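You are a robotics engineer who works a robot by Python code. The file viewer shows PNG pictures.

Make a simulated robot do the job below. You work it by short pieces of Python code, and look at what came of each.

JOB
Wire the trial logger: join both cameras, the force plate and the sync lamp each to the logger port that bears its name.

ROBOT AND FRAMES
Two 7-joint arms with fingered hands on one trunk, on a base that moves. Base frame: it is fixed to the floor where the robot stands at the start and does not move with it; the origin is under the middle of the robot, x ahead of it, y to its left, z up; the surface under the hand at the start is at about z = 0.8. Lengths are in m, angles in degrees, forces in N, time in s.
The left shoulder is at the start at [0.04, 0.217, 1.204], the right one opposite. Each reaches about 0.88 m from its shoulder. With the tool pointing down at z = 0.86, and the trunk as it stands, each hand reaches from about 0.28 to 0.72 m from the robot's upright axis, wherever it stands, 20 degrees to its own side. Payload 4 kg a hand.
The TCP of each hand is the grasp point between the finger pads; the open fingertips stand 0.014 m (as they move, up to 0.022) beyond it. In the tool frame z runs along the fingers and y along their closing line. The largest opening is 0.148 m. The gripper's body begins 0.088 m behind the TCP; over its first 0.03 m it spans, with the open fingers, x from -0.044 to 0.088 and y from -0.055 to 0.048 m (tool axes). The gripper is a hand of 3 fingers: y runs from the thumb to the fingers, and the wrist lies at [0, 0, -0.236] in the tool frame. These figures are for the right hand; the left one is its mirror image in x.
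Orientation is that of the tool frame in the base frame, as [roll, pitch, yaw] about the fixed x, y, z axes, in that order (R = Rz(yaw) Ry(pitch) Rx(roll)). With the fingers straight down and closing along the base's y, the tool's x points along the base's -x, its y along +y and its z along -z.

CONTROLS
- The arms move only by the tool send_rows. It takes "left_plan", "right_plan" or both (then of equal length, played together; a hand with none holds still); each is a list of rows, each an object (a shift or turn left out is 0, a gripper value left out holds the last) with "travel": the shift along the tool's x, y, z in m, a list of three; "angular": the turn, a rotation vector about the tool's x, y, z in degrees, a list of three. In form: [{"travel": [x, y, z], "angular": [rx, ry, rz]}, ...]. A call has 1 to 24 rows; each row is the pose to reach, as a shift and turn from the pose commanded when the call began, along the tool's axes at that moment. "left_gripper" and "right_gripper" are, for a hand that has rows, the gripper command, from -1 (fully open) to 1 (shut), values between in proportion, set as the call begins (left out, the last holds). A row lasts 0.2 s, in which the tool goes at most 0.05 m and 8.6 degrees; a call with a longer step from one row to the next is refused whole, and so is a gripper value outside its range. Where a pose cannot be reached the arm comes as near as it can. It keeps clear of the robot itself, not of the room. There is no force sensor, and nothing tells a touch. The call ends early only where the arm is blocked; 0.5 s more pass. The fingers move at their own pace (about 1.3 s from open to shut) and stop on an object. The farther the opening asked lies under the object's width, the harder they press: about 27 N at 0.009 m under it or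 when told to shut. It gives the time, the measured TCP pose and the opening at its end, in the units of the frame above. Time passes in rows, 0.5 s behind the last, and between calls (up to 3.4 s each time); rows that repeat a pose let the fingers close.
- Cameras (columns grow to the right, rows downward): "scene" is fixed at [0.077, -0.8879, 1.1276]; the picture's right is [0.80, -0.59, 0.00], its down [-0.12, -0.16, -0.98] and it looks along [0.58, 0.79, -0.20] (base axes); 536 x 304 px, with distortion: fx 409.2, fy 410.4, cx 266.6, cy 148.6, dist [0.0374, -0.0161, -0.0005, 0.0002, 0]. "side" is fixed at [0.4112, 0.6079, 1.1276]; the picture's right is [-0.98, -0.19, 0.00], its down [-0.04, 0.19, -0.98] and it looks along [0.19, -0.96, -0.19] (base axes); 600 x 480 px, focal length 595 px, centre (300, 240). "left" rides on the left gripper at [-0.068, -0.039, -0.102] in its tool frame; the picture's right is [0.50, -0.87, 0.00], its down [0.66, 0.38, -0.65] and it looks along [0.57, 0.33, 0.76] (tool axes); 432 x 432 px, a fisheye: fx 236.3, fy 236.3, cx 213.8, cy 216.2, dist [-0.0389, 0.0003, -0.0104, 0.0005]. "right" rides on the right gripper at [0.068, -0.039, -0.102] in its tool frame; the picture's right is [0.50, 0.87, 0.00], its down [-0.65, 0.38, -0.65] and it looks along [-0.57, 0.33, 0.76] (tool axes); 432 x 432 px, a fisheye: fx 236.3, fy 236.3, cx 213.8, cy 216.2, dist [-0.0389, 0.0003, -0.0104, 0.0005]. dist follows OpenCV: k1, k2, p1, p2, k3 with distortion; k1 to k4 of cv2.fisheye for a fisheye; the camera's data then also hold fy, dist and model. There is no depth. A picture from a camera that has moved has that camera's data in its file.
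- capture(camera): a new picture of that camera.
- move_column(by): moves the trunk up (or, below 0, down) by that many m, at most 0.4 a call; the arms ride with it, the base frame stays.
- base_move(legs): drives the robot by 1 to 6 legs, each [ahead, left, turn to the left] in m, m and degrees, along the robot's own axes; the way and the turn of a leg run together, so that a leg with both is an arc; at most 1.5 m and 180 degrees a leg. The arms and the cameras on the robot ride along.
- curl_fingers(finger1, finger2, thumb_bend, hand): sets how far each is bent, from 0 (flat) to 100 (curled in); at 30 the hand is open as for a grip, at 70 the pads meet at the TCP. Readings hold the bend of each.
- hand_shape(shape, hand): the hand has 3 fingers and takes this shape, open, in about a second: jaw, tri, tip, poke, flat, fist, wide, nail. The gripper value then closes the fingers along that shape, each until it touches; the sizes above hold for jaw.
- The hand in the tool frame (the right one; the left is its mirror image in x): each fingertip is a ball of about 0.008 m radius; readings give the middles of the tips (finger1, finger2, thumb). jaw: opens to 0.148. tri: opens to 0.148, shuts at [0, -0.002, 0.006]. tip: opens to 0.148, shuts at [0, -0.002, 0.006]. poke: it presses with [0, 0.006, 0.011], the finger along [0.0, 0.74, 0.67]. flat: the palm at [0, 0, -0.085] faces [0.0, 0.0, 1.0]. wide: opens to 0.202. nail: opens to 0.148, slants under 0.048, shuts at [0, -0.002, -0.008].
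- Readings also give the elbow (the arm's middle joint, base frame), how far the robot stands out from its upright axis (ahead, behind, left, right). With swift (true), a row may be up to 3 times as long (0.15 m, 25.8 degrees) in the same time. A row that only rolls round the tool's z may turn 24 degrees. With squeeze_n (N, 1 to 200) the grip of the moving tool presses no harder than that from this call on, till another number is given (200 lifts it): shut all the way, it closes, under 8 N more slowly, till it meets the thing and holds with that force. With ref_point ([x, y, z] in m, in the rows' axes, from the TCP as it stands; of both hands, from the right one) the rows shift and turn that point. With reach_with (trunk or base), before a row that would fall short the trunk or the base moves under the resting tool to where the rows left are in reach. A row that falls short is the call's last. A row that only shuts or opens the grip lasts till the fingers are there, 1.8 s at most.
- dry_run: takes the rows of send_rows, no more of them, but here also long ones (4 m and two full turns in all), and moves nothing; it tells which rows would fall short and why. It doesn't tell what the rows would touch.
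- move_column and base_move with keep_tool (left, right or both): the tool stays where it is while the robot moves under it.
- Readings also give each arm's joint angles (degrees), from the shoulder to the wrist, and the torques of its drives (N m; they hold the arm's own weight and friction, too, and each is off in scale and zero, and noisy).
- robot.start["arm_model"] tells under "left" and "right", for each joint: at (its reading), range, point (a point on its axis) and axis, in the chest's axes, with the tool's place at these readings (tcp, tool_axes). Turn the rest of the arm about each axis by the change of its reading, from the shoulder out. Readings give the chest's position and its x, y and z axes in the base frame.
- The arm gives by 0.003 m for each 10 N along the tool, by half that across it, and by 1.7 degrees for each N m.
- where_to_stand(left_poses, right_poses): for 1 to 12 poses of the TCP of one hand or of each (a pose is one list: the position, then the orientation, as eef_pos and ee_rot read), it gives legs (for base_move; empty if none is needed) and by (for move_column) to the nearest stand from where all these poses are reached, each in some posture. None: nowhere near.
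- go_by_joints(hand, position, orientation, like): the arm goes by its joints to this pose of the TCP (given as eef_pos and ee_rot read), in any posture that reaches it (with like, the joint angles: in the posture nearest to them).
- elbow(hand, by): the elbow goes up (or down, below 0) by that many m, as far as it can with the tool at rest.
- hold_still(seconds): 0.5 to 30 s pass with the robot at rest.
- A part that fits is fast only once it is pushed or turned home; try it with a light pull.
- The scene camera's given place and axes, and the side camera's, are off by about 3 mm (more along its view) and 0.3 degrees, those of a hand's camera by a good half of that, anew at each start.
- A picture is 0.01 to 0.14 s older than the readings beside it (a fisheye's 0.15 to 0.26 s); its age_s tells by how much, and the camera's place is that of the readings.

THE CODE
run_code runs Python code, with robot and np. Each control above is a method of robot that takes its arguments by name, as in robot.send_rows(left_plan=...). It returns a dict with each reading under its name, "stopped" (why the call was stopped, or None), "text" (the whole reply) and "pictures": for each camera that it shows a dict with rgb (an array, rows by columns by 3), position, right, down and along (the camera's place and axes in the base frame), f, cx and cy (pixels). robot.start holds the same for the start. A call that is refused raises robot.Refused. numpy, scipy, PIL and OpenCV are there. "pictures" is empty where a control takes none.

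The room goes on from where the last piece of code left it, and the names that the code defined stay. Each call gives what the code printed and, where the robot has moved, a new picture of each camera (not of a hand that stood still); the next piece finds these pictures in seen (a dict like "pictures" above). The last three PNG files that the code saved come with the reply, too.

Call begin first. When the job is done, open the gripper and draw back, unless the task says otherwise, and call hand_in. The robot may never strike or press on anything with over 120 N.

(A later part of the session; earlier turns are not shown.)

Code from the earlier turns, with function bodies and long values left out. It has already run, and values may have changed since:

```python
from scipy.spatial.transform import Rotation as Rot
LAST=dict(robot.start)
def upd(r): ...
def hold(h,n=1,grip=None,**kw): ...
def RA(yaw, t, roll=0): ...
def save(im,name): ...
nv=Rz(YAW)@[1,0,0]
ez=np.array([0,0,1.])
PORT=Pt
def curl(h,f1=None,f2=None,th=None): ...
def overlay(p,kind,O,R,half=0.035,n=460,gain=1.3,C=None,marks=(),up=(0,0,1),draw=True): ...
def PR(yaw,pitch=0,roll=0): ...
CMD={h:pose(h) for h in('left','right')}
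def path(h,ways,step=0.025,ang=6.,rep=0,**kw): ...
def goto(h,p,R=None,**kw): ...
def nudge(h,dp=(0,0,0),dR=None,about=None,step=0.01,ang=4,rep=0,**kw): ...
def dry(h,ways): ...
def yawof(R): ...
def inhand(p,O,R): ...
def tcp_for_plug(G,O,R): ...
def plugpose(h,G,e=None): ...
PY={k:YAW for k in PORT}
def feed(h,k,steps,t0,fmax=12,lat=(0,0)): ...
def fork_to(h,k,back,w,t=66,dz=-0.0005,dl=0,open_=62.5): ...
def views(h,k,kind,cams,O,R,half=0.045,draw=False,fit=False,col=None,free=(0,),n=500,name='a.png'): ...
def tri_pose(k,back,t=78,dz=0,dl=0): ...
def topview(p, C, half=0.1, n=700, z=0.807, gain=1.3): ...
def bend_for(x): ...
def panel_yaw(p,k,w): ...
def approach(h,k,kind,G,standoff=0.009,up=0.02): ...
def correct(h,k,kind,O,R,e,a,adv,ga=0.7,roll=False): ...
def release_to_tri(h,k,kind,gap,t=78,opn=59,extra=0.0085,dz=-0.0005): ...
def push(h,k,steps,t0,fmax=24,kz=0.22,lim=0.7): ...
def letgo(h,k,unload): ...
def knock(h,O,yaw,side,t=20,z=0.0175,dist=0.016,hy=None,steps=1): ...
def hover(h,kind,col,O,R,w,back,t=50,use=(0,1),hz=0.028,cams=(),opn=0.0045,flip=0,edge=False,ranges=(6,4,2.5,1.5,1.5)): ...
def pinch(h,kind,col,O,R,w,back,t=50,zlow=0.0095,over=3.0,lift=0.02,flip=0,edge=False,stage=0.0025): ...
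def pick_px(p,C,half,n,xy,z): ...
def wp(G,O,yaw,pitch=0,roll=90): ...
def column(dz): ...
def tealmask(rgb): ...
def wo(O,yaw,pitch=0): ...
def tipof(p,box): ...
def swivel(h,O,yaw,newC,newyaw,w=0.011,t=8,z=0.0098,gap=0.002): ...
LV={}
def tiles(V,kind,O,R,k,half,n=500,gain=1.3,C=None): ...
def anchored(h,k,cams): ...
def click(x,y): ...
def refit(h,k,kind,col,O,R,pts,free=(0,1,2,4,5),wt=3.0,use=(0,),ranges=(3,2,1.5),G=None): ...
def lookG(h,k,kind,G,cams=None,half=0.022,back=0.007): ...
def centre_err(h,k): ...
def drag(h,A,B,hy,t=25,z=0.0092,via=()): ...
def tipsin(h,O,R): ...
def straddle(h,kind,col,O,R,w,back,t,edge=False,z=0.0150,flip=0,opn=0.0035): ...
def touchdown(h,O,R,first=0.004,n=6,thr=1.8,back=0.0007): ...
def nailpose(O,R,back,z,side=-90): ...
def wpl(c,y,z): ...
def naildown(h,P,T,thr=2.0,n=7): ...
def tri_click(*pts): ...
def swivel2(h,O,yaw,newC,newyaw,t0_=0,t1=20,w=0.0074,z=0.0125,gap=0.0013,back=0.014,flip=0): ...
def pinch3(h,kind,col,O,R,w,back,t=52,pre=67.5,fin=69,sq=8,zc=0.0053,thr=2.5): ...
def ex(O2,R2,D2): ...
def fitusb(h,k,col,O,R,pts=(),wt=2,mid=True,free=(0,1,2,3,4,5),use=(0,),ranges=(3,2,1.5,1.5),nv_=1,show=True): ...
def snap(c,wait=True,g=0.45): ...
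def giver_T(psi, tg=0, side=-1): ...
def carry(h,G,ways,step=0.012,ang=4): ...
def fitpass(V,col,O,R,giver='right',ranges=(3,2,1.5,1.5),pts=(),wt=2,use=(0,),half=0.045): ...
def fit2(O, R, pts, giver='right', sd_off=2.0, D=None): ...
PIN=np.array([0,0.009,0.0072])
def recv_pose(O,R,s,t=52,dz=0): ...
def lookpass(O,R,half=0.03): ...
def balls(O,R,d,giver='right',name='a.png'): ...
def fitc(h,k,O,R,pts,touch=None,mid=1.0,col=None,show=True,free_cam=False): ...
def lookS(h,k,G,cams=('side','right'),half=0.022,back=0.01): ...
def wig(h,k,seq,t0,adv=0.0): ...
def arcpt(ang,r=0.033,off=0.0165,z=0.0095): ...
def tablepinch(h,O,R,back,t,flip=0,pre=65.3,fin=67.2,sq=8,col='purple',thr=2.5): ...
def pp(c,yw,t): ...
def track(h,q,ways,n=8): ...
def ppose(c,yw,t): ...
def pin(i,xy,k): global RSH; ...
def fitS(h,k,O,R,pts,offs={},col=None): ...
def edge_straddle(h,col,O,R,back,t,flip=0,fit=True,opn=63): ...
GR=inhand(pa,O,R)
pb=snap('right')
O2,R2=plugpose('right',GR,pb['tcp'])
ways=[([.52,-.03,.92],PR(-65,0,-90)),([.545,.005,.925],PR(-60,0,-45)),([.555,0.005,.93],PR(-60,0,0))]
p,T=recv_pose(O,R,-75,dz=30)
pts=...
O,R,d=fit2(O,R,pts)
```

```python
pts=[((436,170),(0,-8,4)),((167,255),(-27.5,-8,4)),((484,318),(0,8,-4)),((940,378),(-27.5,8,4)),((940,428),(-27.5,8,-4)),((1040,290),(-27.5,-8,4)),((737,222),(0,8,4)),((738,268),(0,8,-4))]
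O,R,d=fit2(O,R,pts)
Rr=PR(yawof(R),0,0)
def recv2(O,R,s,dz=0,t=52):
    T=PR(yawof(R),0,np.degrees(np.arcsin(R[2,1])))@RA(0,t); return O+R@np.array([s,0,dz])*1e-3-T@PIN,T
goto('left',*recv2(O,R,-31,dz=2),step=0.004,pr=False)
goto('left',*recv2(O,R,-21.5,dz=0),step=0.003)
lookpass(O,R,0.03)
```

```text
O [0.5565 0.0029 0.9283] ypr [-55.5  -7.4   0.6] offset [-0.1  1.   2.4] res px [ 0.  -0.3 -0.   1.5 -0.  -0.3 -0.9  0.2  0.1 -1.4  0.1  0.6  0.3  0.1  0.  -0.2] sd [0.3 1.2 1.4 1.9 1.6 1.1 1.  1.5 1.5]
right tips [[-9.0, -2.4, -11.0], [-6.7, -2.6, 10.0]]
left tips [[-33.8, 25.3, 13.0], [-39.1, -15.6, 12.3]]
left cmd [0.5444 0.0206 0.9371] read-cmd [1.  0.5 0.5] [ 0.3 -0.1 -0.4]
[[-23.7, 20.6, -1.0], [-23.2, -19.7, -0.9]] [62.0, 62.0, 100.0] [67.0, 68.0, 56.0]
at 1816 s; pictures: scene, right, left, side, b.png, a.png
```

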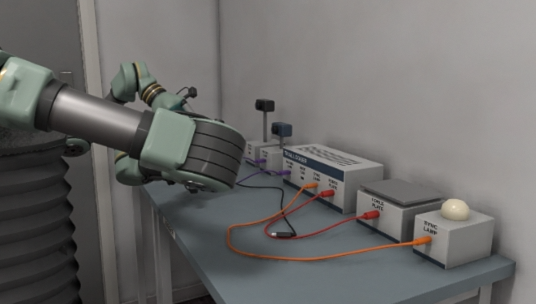

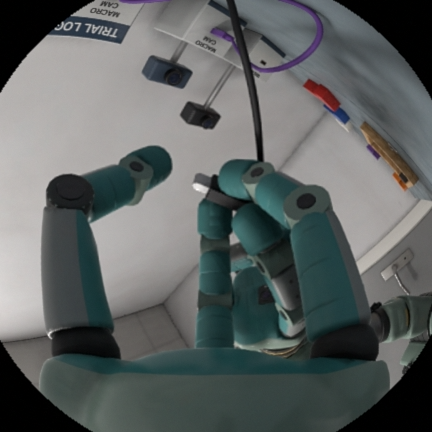

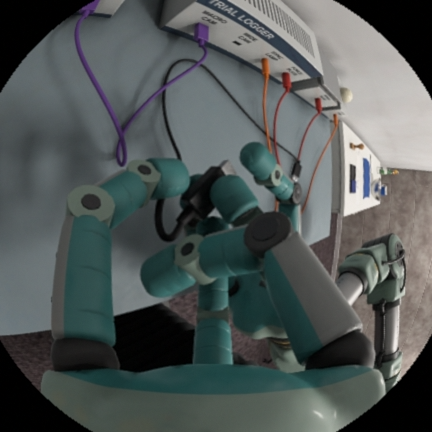

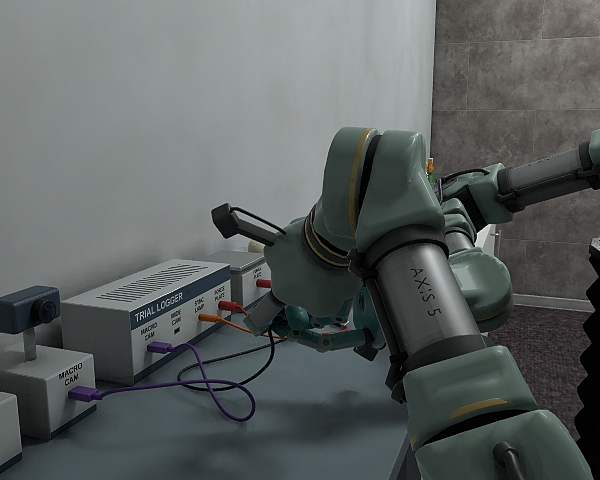

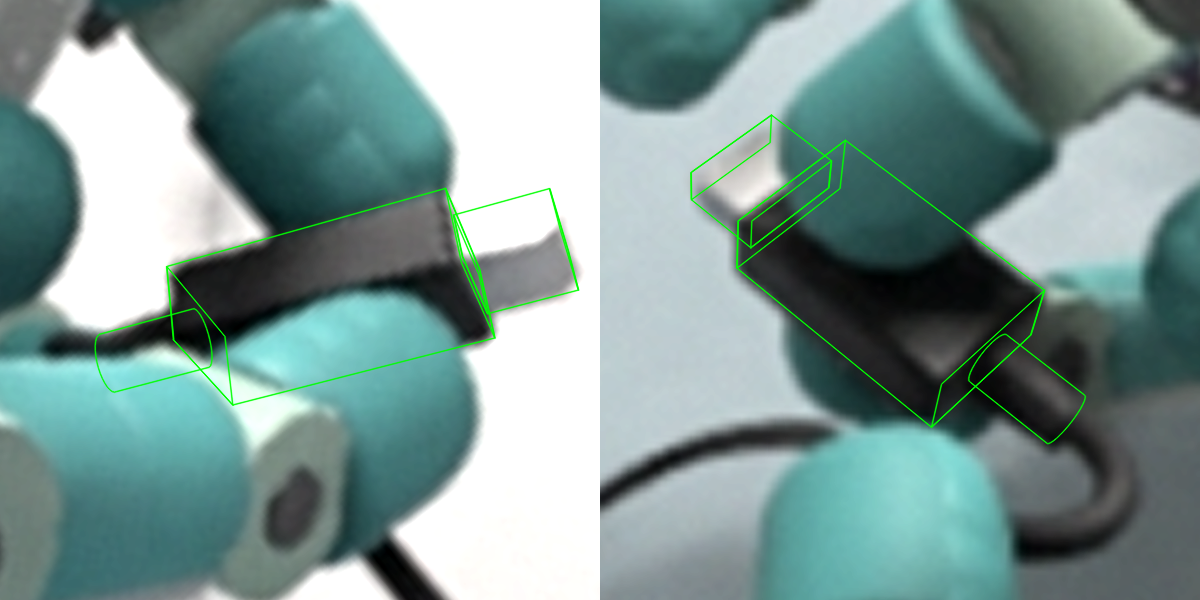

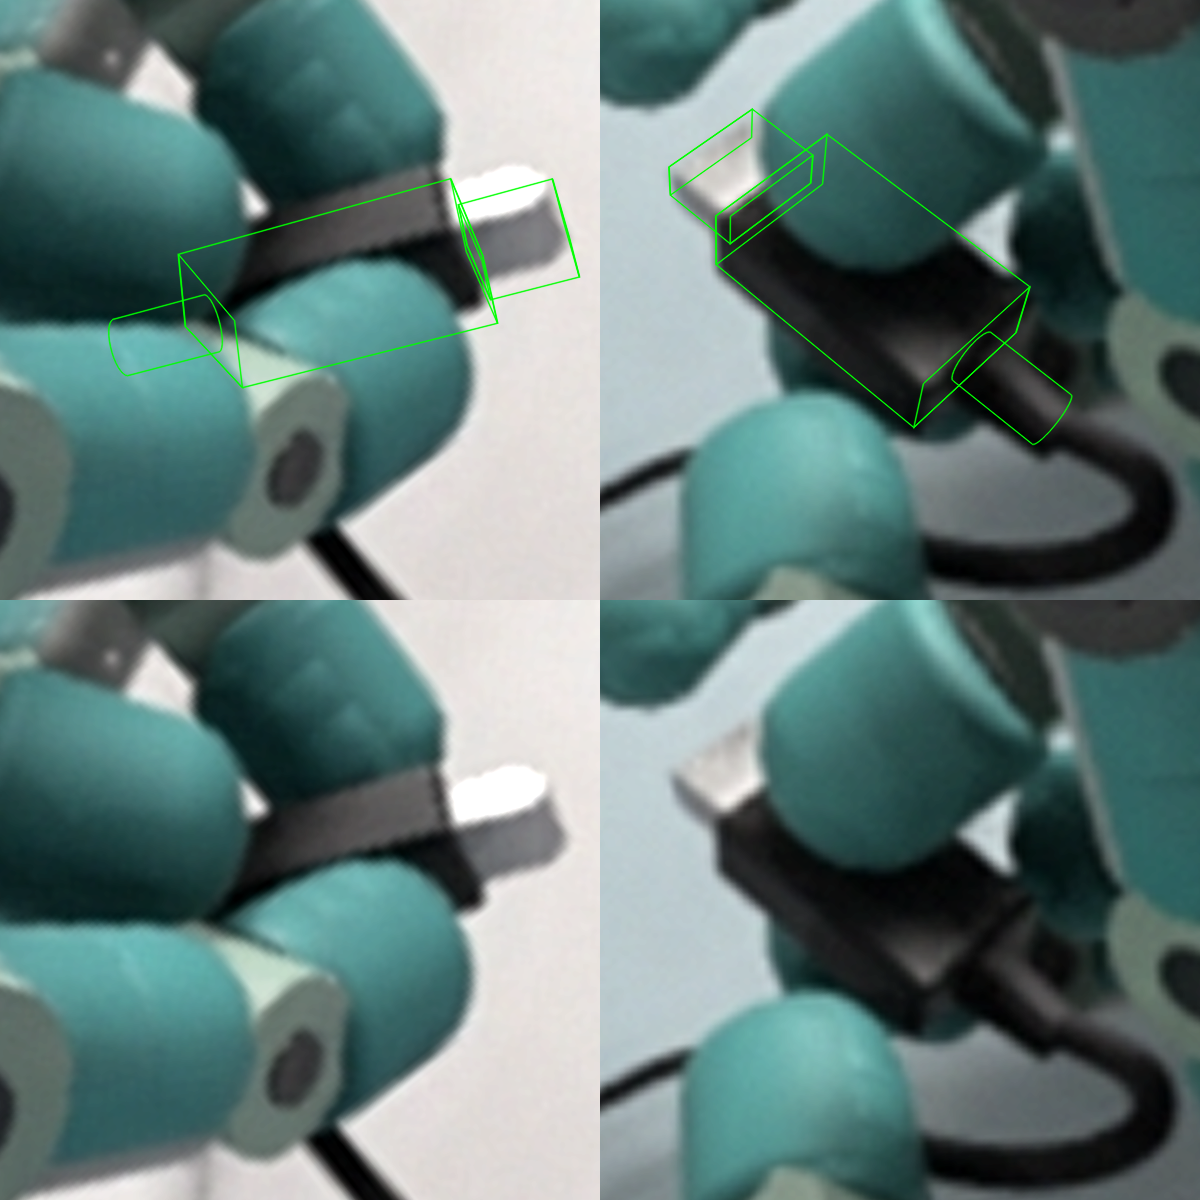

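```python
pts=[((438,160),(0,-8,4)),((486,304),(0,8,-4)),((447,232),(0,-8,-4)),((925,387),(-27.5,8,4)),((922,437),(-27.5,8,-4)),((1034,290),(-27.5,-8,4)),((718,218),(0,8,4)),((718,270),(0,8,-4))]
O1,R1,d1=fit2(O,R,pts)
P,T=LV['V'][1]['tcp']; print('PIN in plug',(P+T@PIN-O1)@R1*1000,(P+T@PIN-O)@R*1000)
balls(O1,R1,d1,name='c.png')
```

```text
O [0.5563 0.0053 0.9298] ypr [-56.9  -4.8   0.6] offset [-0.3 -1.4  0.7] res px [ 0.1  0.1  0.1  0.1 -0.2 -0.2 -0.1 -0.   0.4 -0.7 -0.   0.6 -0.1 -0.2 -0.1  0.3] sd [0.3 1.1 1.2 1.2 1.3 0.9 1.2 1.3 1.2]
right tips [[-8.2, -2.1, -11.3], [-6.9, -2.4, 9.8]]
left tips [[-22.2, 18.7, -3.8], [-20.7, -21.6, -3.7]]
PIN in plug [-19.3241  -1.0894  -2.4878] [-21.3099   0.6206   0.222 ]
at 1816 s; pictures: b.png, c.png
```

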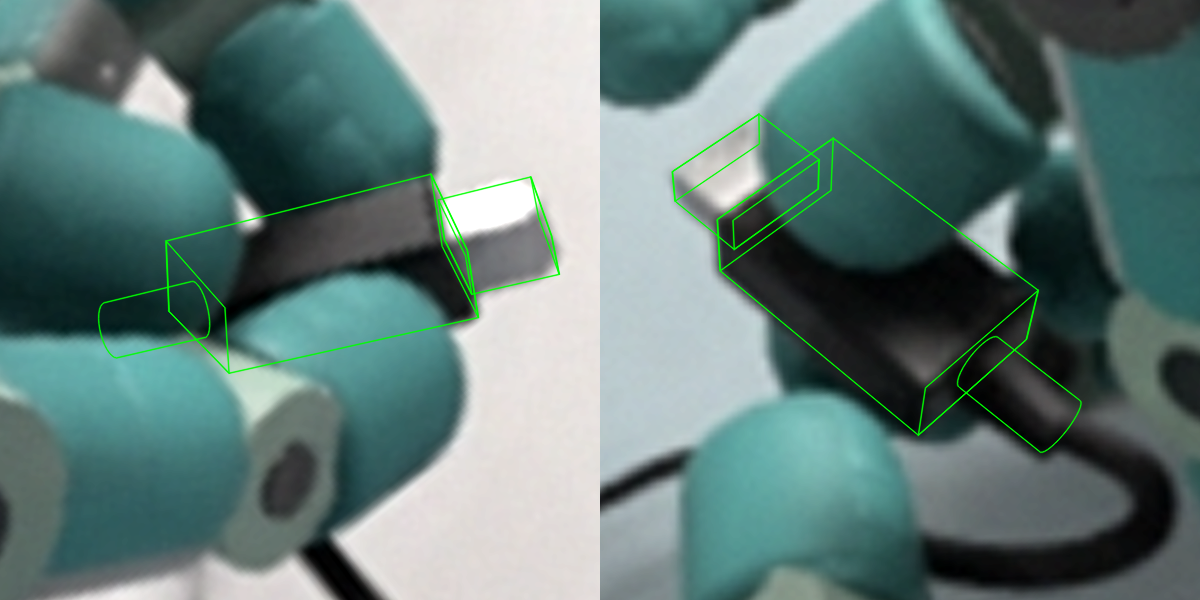

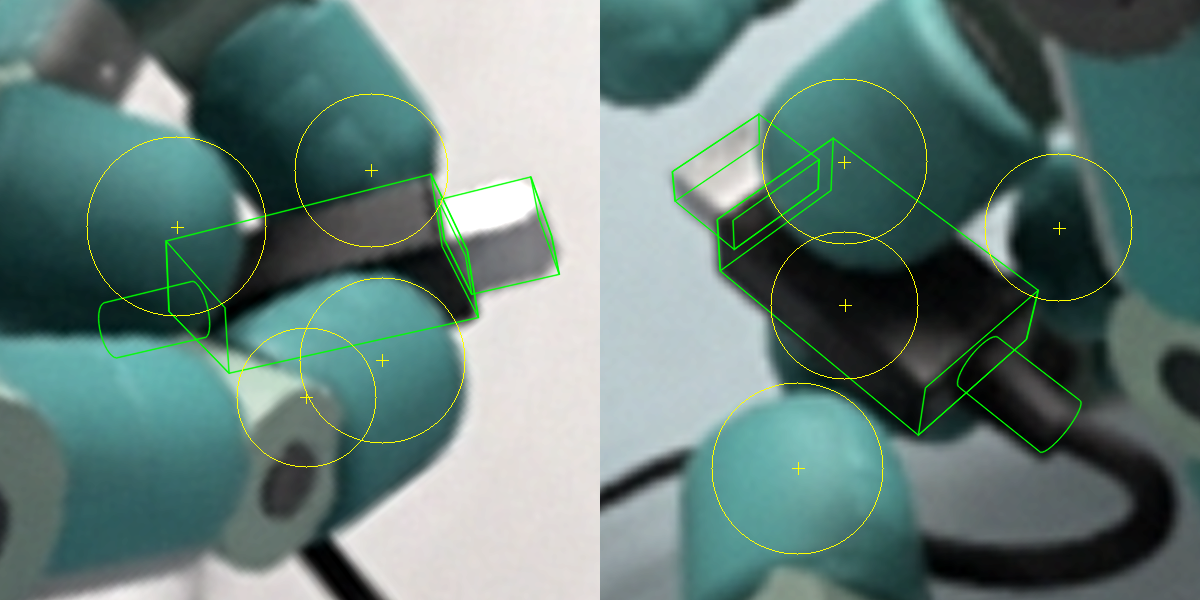

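```python
O=(O+O1)/2; R=R1; d=(d+d1)/2
nudge('left',R[:,2]*0.001+R[:,1]*0.0003,pr=False)
hold('left',1,squeeze_n=16)
curl('left',64,64); curl('left',67.5,67.5)
lookpass(O,R,0.03); balls(O,R,d,name='c.png')
```

```text
bend [64.0, 64.0, 100.0] tips [[-0.0171, 0.0102, 0.0054], [0.0172, 0.0103, 0.0057], [0.0003, 0.0275, -0.0378]] w 0.0359
bend [65.0, 65.0, 100.0] tips [[-0.0147, 0.0085, 0.0082], [0.0145, 0.0074, 0.0069], [0.0003, 0.0275, -0.0378]] w 0.0368
[[-19.5, 14.5, -1.2], [-18.9, -14.7, 0.4]] [65.0, 65.0, 100.0] [67.0, 68.0, 56.0]
at 1824 s; pictures: scene, side, a.png, c.png
```

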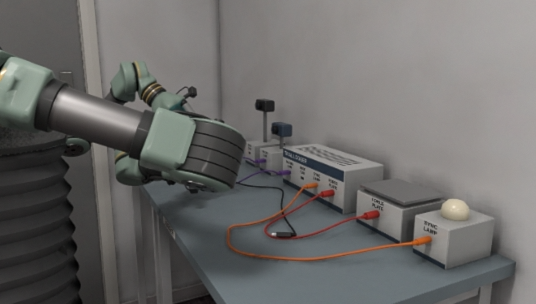

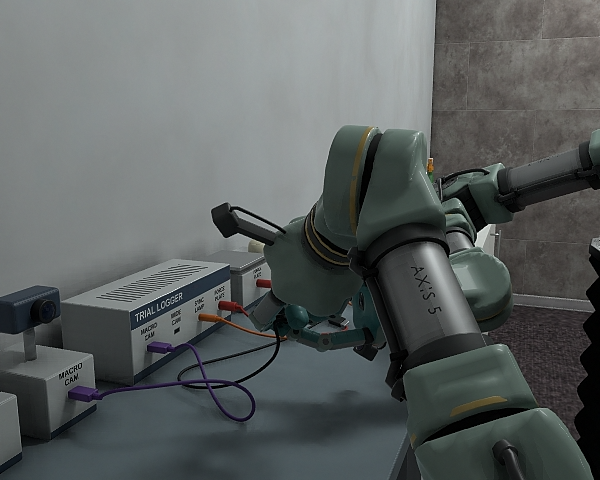

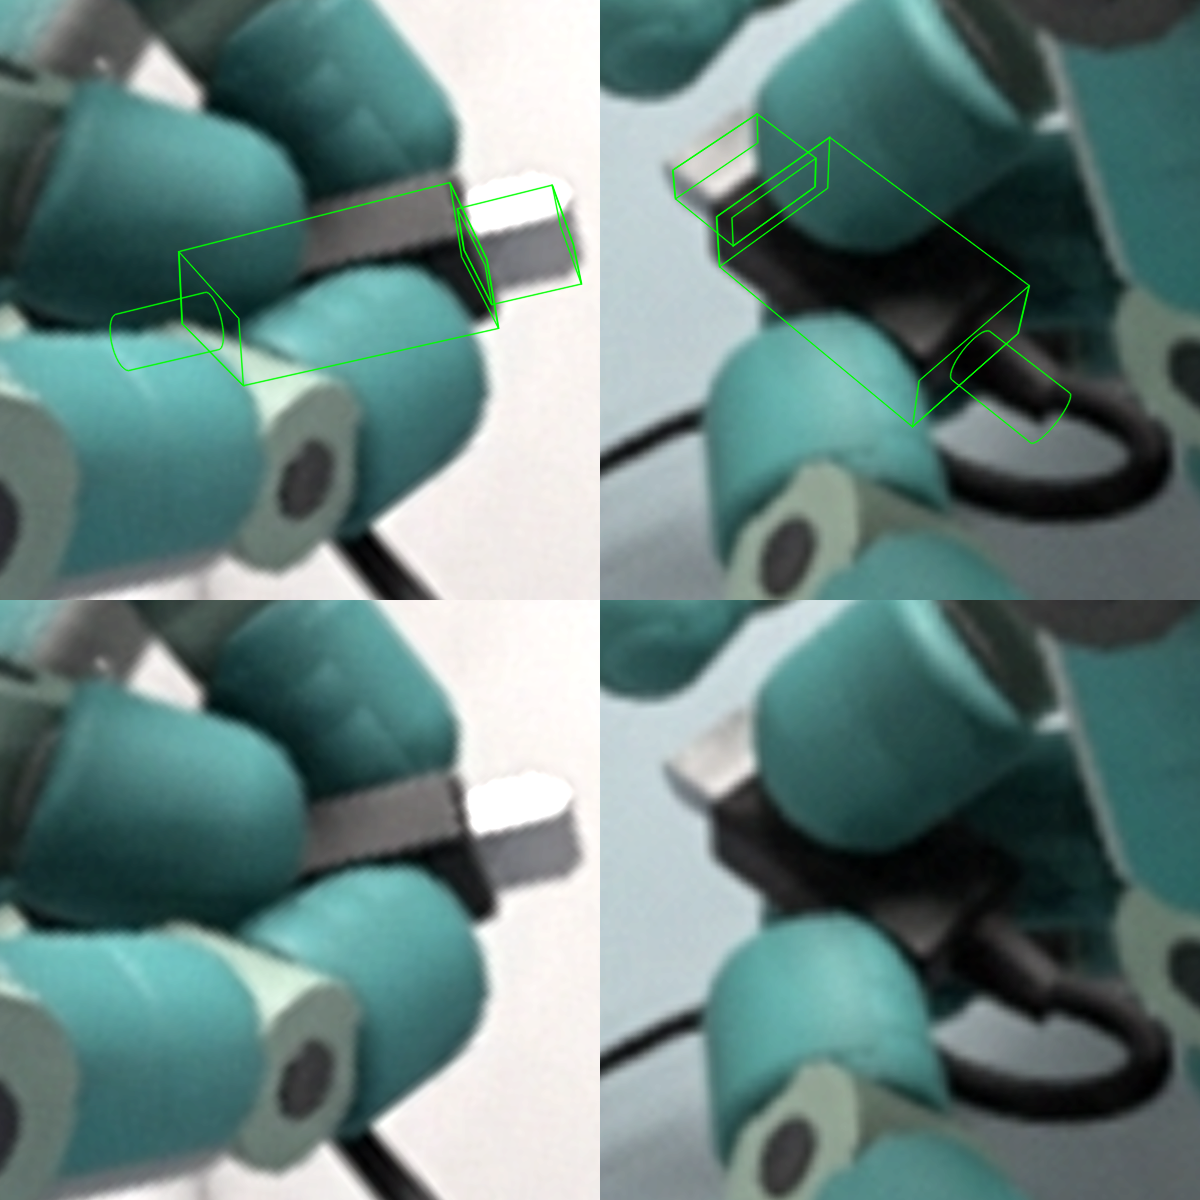

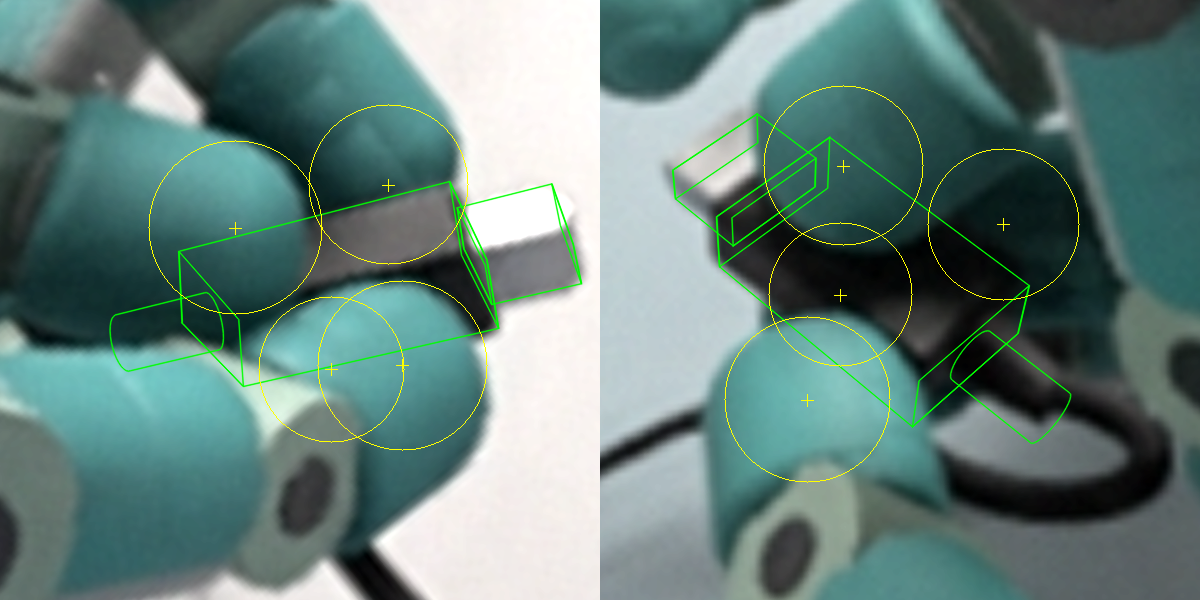

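```python
GL=inhand(LV['V'][1],O+R[:,2]*0.001,R)
curl('right',65,65); curl('right',61,61)
Rh=PR(yawof(R))
nudge('right',Rh[:,0]*0.006-Rh[:,1]*0.012,step=0.004,pr=False)
nudge('right',Rh[:,0]*0.02-Rh[:,1]*0.04,step=0.01,pr=False)
h='left'
pl=snap('left',g=0.35); pa=snap('right',wait=False,g=0.35)
O,R=plugpose(h,GL,pl['tcp'])
tiles([pl,pa],'usb',O,R,None,0.03,n=600,C=O-0.012*R[:,0],gain=1.9)
print(LAST['left_bend'],LAST['left_joint angles'],LAST['left_elbow'])
```

```text
bend [65.0, 65.0, 56.0] tips [[0.0144, 0.0087, 0.0059], [-0.0151, 0.0085, 0.0058], [0.0006, -0.0336, 0.0064]] w 0.03
bend [61.0, 61.0, 56.0] tips [[0.021, 0.0119, 0.0056], [-0.0208, 0.0122, 0.0065], [0.0006, -0.0336, 0.0064]] w 0.0355
[65.0, 65.0, 100.0] [48.9, 25.3, -37.3, 116.1, 84.7, -94.2, -146.3] [0.3102, 0.3548, 0.9173]
at 1830 s; pictures: scene, right, side, a.png
```

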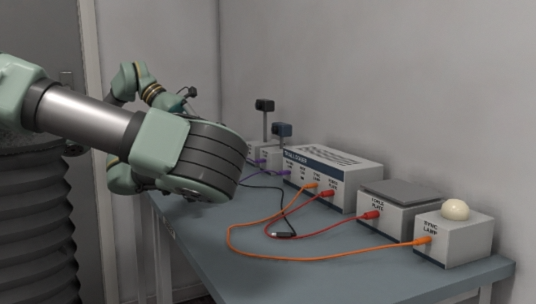

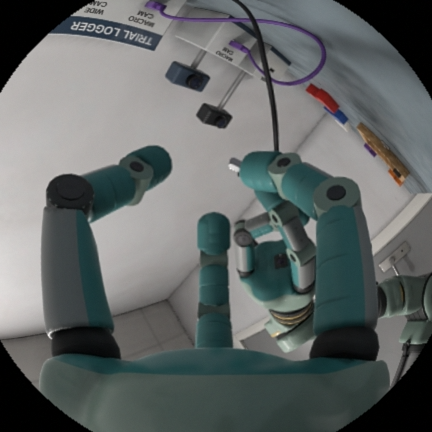

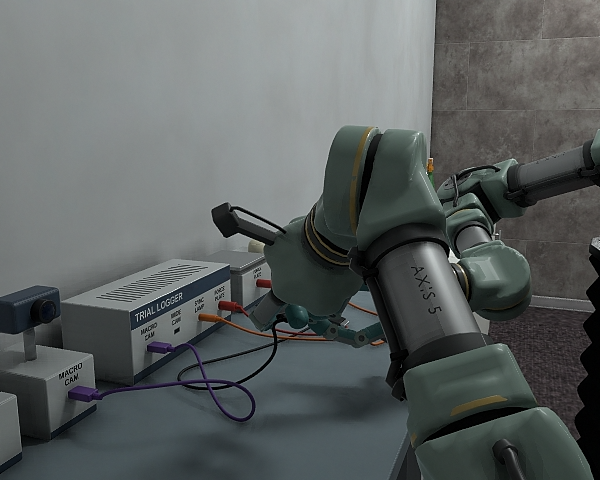

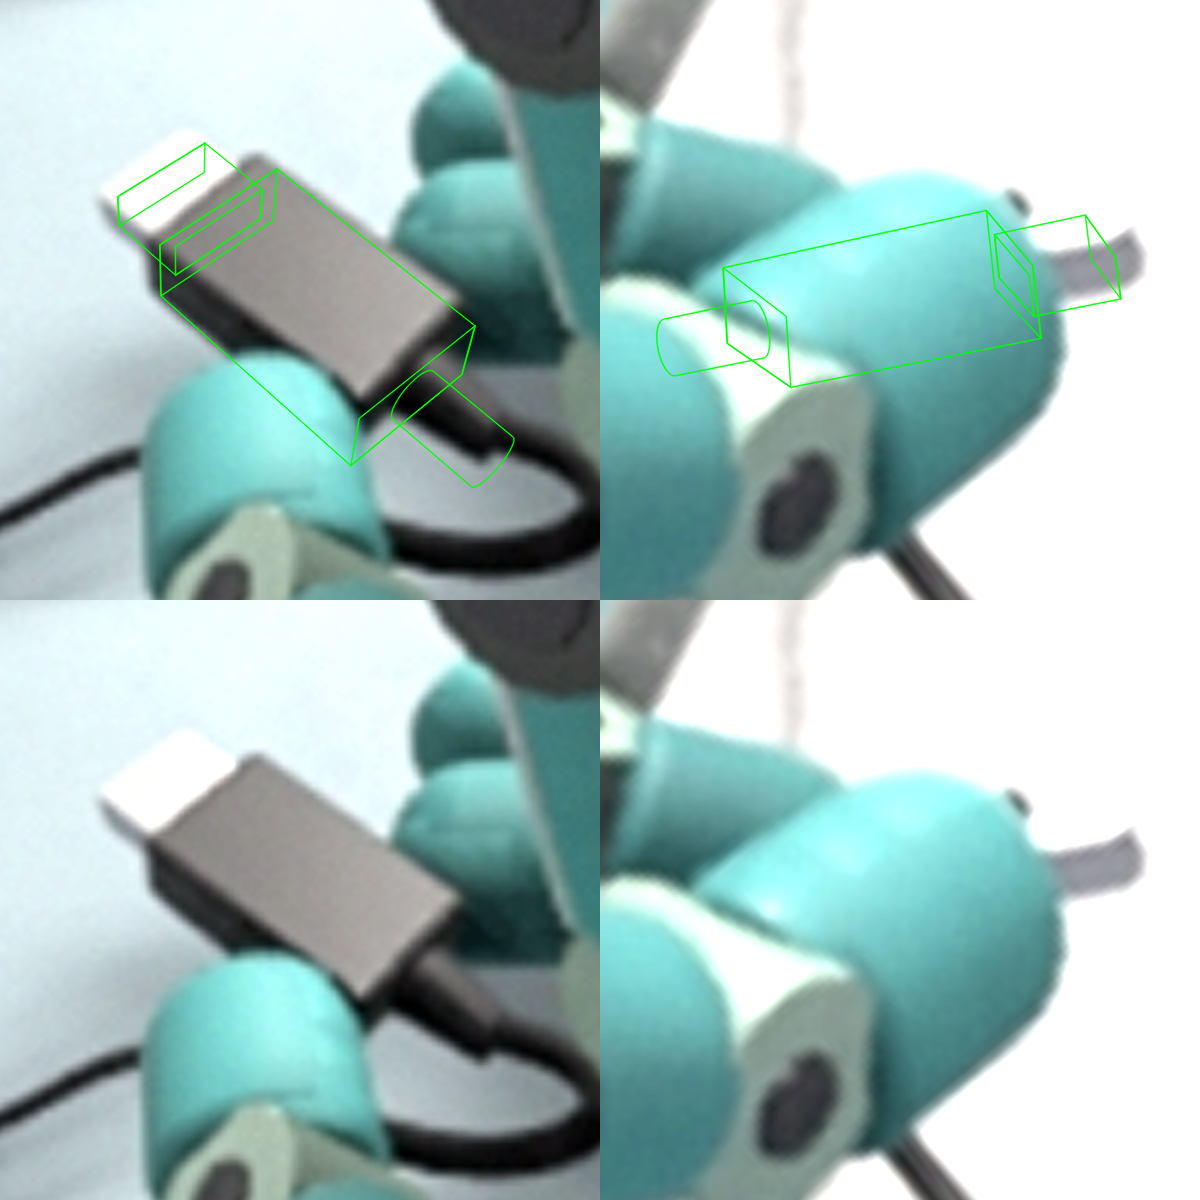

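```python
k='Dw'; F=PR(PY[k]); print(PY)
pts=[((147,242),(0,8,4)),((259,147),(0,-8,4)),((465,298),(-27.5,-8,4)),((364,398),(-27.5,8,4)),((150,290),(0,8,-4))]
G,O,R,_,_=fitc('left',None,O,R,pts); print(Rot.from_matrix(R).as_euler('ZYX',degrees=True)); G0=G
P,T=CMD['right']
ways=[(P+np.array([-0.0,-0.05,0.04]),T),(np.array([0.56,-0.20,0.99]),RA(20,58))]
dry('right',ways); path('right',ways); curl('right',61,61,38)
carry('left',G,[([0.55,0.05,0.94],PR(-45,0,0))])
r=upd(robot.elbow(hand='left',by=0.1)); print(LAST['left_joint angles'],LAST['left_elbow'])
carry('left',G,[([0.57,0.13,0.93],PR(-25,0,0))])
pl=snap('left'); O,R=plugpose('left',G,pl['tcp']); save(overlay(pl,'usb',O,R,0.03,500,C=O-0.012*R[:,0],gain=1.7),'b.png')
```

```text
{'Lm': -9.8, 'Lw': -9.8, 'Ls': -9.8, 'Lf': -9.8, 'Df': -9.8, 'Ds': -9.8, 'Dm': -9.8, 'Dw': -9.8}
res px [ 0.3  0.1 -0.9 -0.6  0.3  0.3 -0.3 -0.2  0.2  0.1] pinch in plug [-20.5   0.1  -0.9] sd [0.3 0.9 1.  2.1 1.6 1. ]
[-51.747   -5.7019  -2.5471]
every row is in reach
right cmd [ 0.56   -0.2001  0.99  ] read-cmd [ 0.3 -0.7  0.2] [-0.1 -0.  -0.1]
bend [61.0, 61.0, 40.0] tips [[0.021, 0.0119, 0.0056], [-0.0208, 0.0122, 0.0065], [-0.0001, -0.0666, 0.0061]] w 0.0668
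left cmd [0.5356 0.0653 0.9496] read-cmd [-0.1 -0.9  0.5] [0.1 0.  0.2]
[72.9, 42.0, -68.1, 121.5, 82.4, -77.1, -129.6] [0.3218, 0.4398, 1.0474]
left cmd [0.551  0.1392 0.9395] read-cmd [-0.8 -2.2 -0.2] [-0.1 -0.  -0.1]
at 1842 s; pictures: scene, right, left, side, a.png, b.png
```

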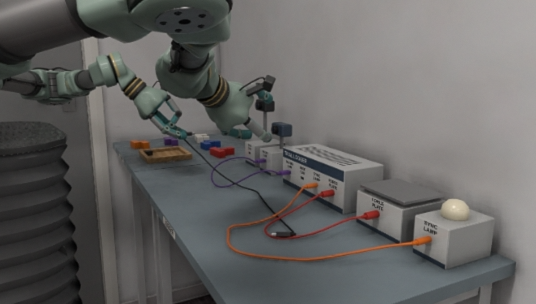

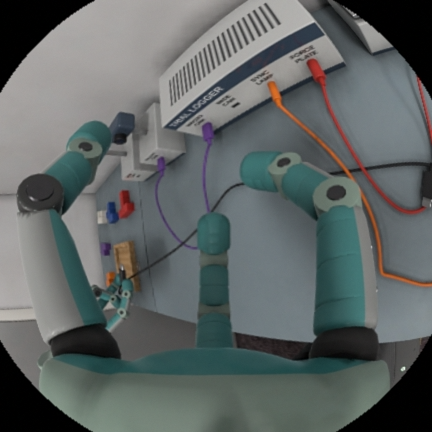

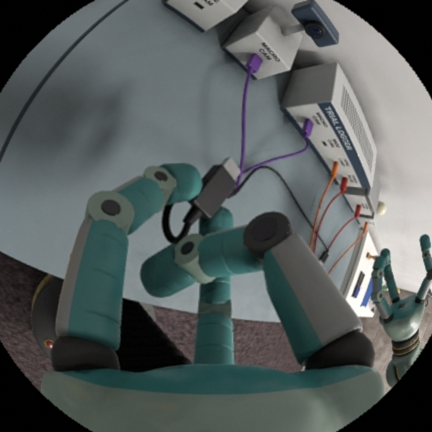

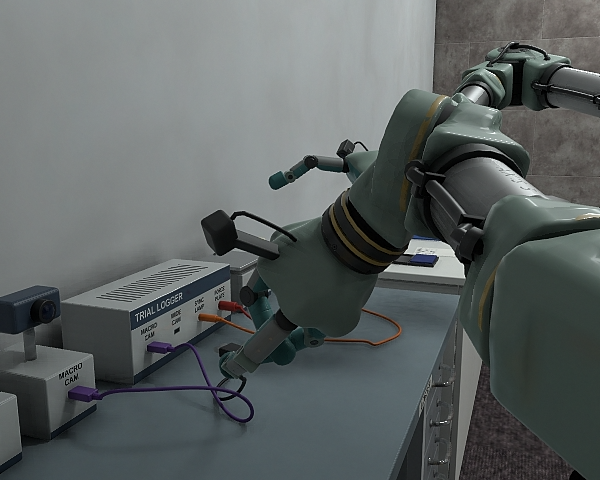

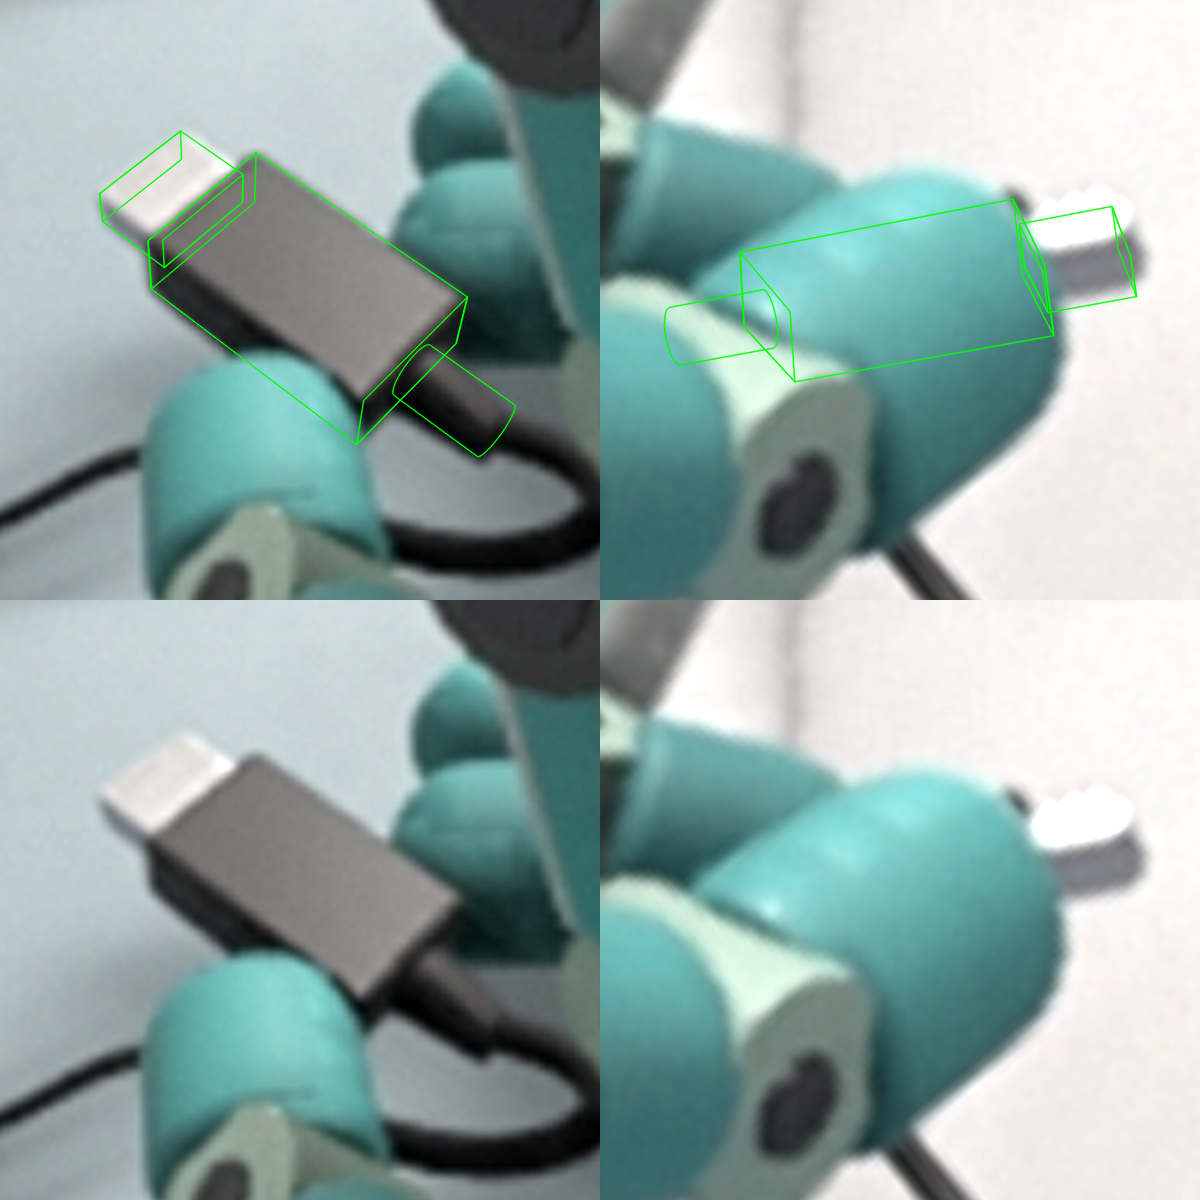

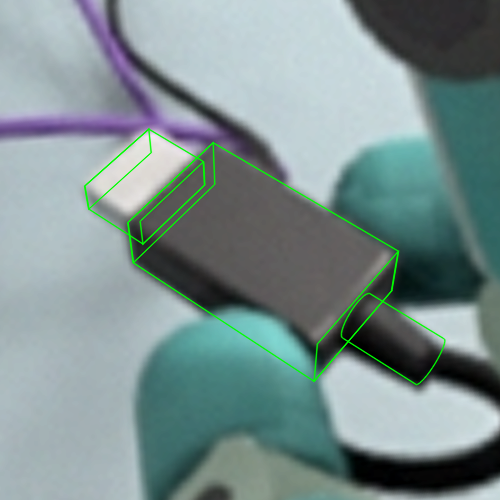

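```python
ways=[([0.66,0.18,0.92],PR(-12,0,0)),(PORT[k]-nv*0.05+ez*0.015,F)]
dry('left',[tcp_for_plug(G,np.array(o),r) for o,r in ways]+[tcp_for_plug(G,PORT[k],F)])
carry('left',G,ways); print(LAST['left_joint angles'],LAST['left_elbow'])
pl=snap('left'); O,R=plugpose('left',G,pl['tcp']); save(overlay(pl,'usb',O,R,0.03,500,C=O-0.012*R[:,0],gain=1.7),'b.png')
for c in [(0.68,0.03,0.91),(0.66,0.02,0.92)]:
    for yw in (20,35,50): 
        print(c,yw,end=' '); dry('right',[(np.array(c),RA(yw,58))])
```

```text
every row is in reach
left cmd [0.7168 0.1822 0.8653] read-cmd [ 1.1 -0.3 -0.7] [-0.  0. -0.]
[68.1, 34.5, -69.6, 86.4, 61.0, -70.2, -121.1] [0.338, 0.3988, 1.012]
(0.68, 0.03, 0.91) 20 every row is in reach
(0.68, 0.03, 0.91) 35 every row is in reach
(0.68, 0.03, 0.91) 50 every row is in reach
(0.66, 0.02, 0.92) 20 every row is in reach
(0.66, 0.02, 0.92) 35 every row is in reach
(0.66, 0.02, 0.92) 50 every row is in reach
at 1847 s; pictures: scene, left, side, b.png
```

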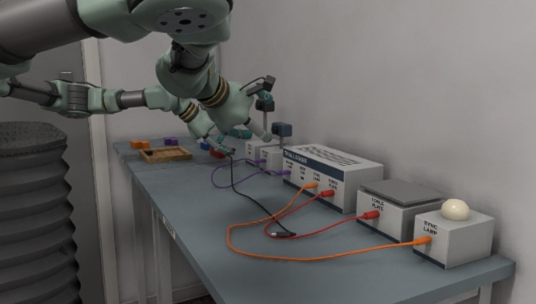

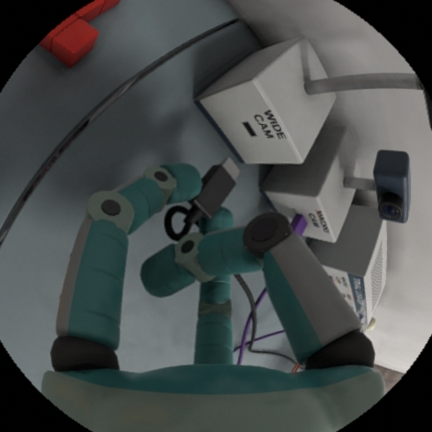

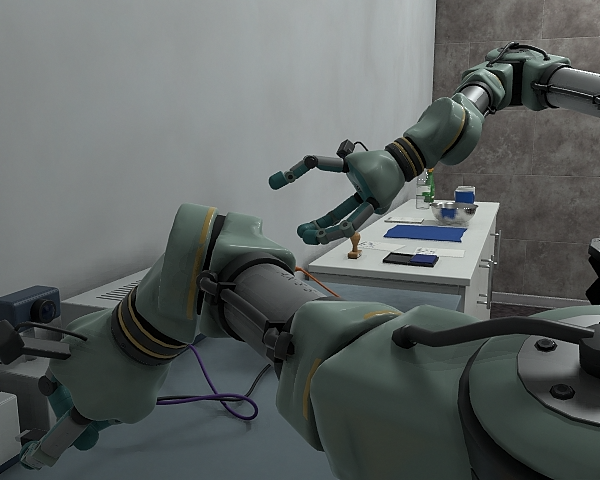

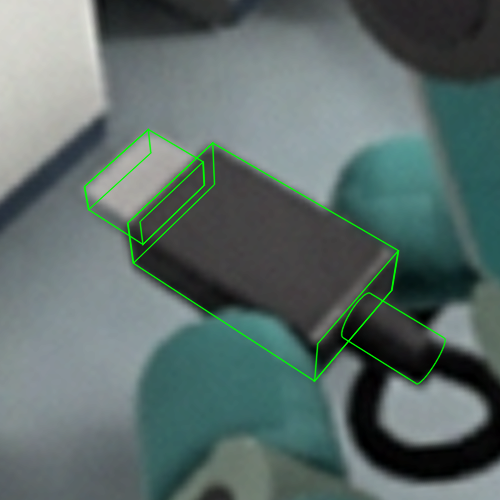

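```python
path('right',[(np.array([0.62,-0.05,0.97]),RA(35,58)),(np.array([0.675,0.05,0.915]),RA(40,58))])
pr_=snap('right'); pl=snap('left',wait=False); O,R=plugpose('left',G,pl['tcp'])
tiles([pl,pr_],'usb',O,R,k,0.07,n=700,C=O-0.03*R[:,0]-ez*0.01,gain=1.7)
```

```text
right cmd [0.6749 0.0499 0.9149] read-cmd [-0.8 -0.4 -0.6] [-0.1  0.   0.1]
at 1851 s; pictures: scene, right, side, a.png
```

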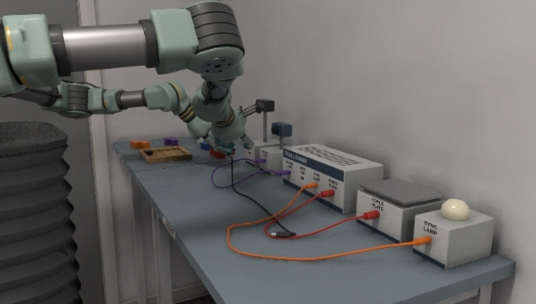

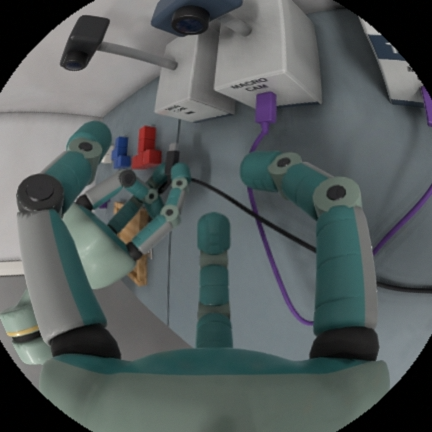

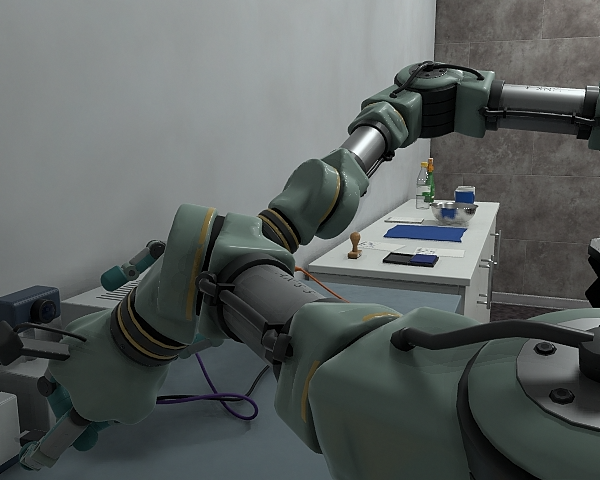

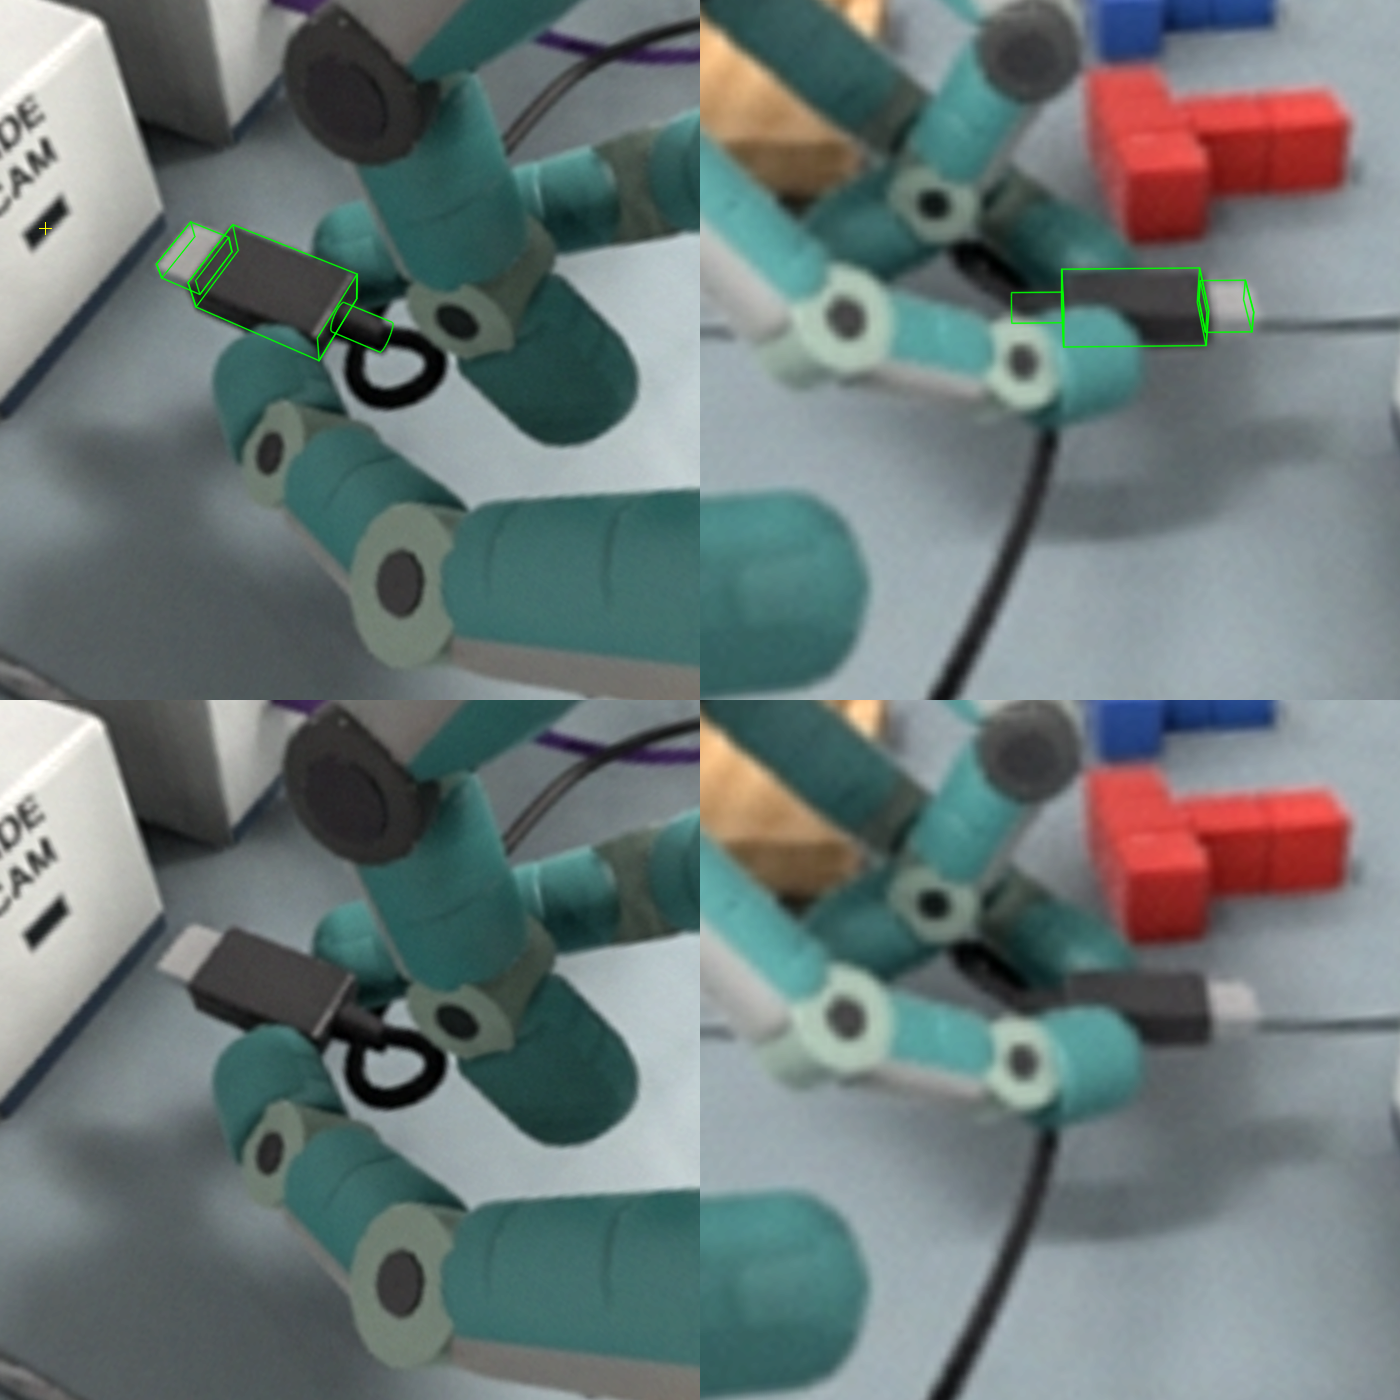

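```python
goto('right',[0.60,-0.03,0.96],RA(45,62))
ways=[([0.70,0.185,0.88],PR(-10,0,-10)),([0.67,0.19,0.93],PR(-10,0,-50)),([0.66,0.20,0.96],PR(-10,0,-90)),([0.66,0.22,0.98],PR(0,0,-130))]
for n in (3,4): dry('left',[tcp_for_plug(G,np.array(o),r) for o,r in ways[:n]])
```

```text
right cmd [ 0.6002 -0.0297  0.9599] read-cmd [ 1.5  2.  -0.9] [ 0.1  0.2 -0.1]
every row is in reach
every row is in reach
at 1853 s; pictures: scene, right, side
```

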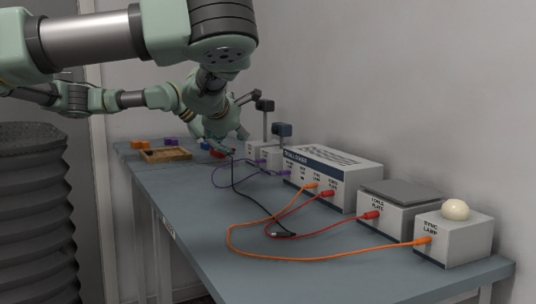

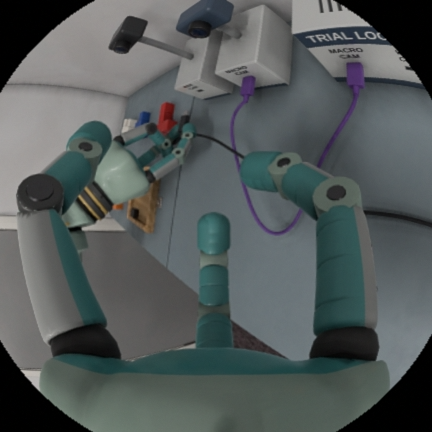

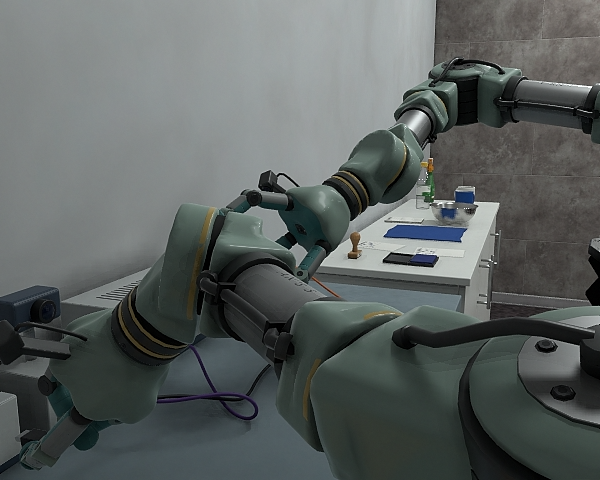

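```python
W=[CMD['left']]+[tcp_for_plug(G,np.array(o),r) for o,r in ways]
track('left',np.array(LAST['left_joint angles'],float),W)
for P,T in W: print('wrist',np.round(P-T[:,2]*0.236,3),'cam',np.round(P+T@np.array([-0.068,-0.039,-0.102]),3))
```

```text
start [  68.   34.  -70.   85.   61.  -70. -122.] 0.0001
[  67.   42.  -66.   95.   68.  -67. -119.] err 0.0001 margin 49 elbow [0.31 0.44 1.02]
[  58.   51.  -55.   92.  102.  -44. -136.] err 0.0000 margin 36 elbow [0.26 0.48 1.  ]
[  39.   45.  -32.   83.  144.  -44. -158.] err 0.0000 margin 14 elbow [0.23 0.46 0.93]
[  23.   26.  -11.   85.  160.  -34. -166.] err 0.0000 margin 4 elbow [0.19 0.37 0.83]
wrist [0.55  0.214 1.029] cam [0.687 0.254 0.967]
wrist [0.518 0.252 1.05 ] cam [0.653 0.28  0.978]
wrist [0.505 0.356 1.038] cam [0.63  0.327 0.951]
wrist [0.502 0.404 0.956] cam [0.617 0.321 0.893]
wrist [0.469 0.35  0.866] cam [0.597 0.263 0.857]
at 1853 s; pictures: none, as the robot has not moved
```

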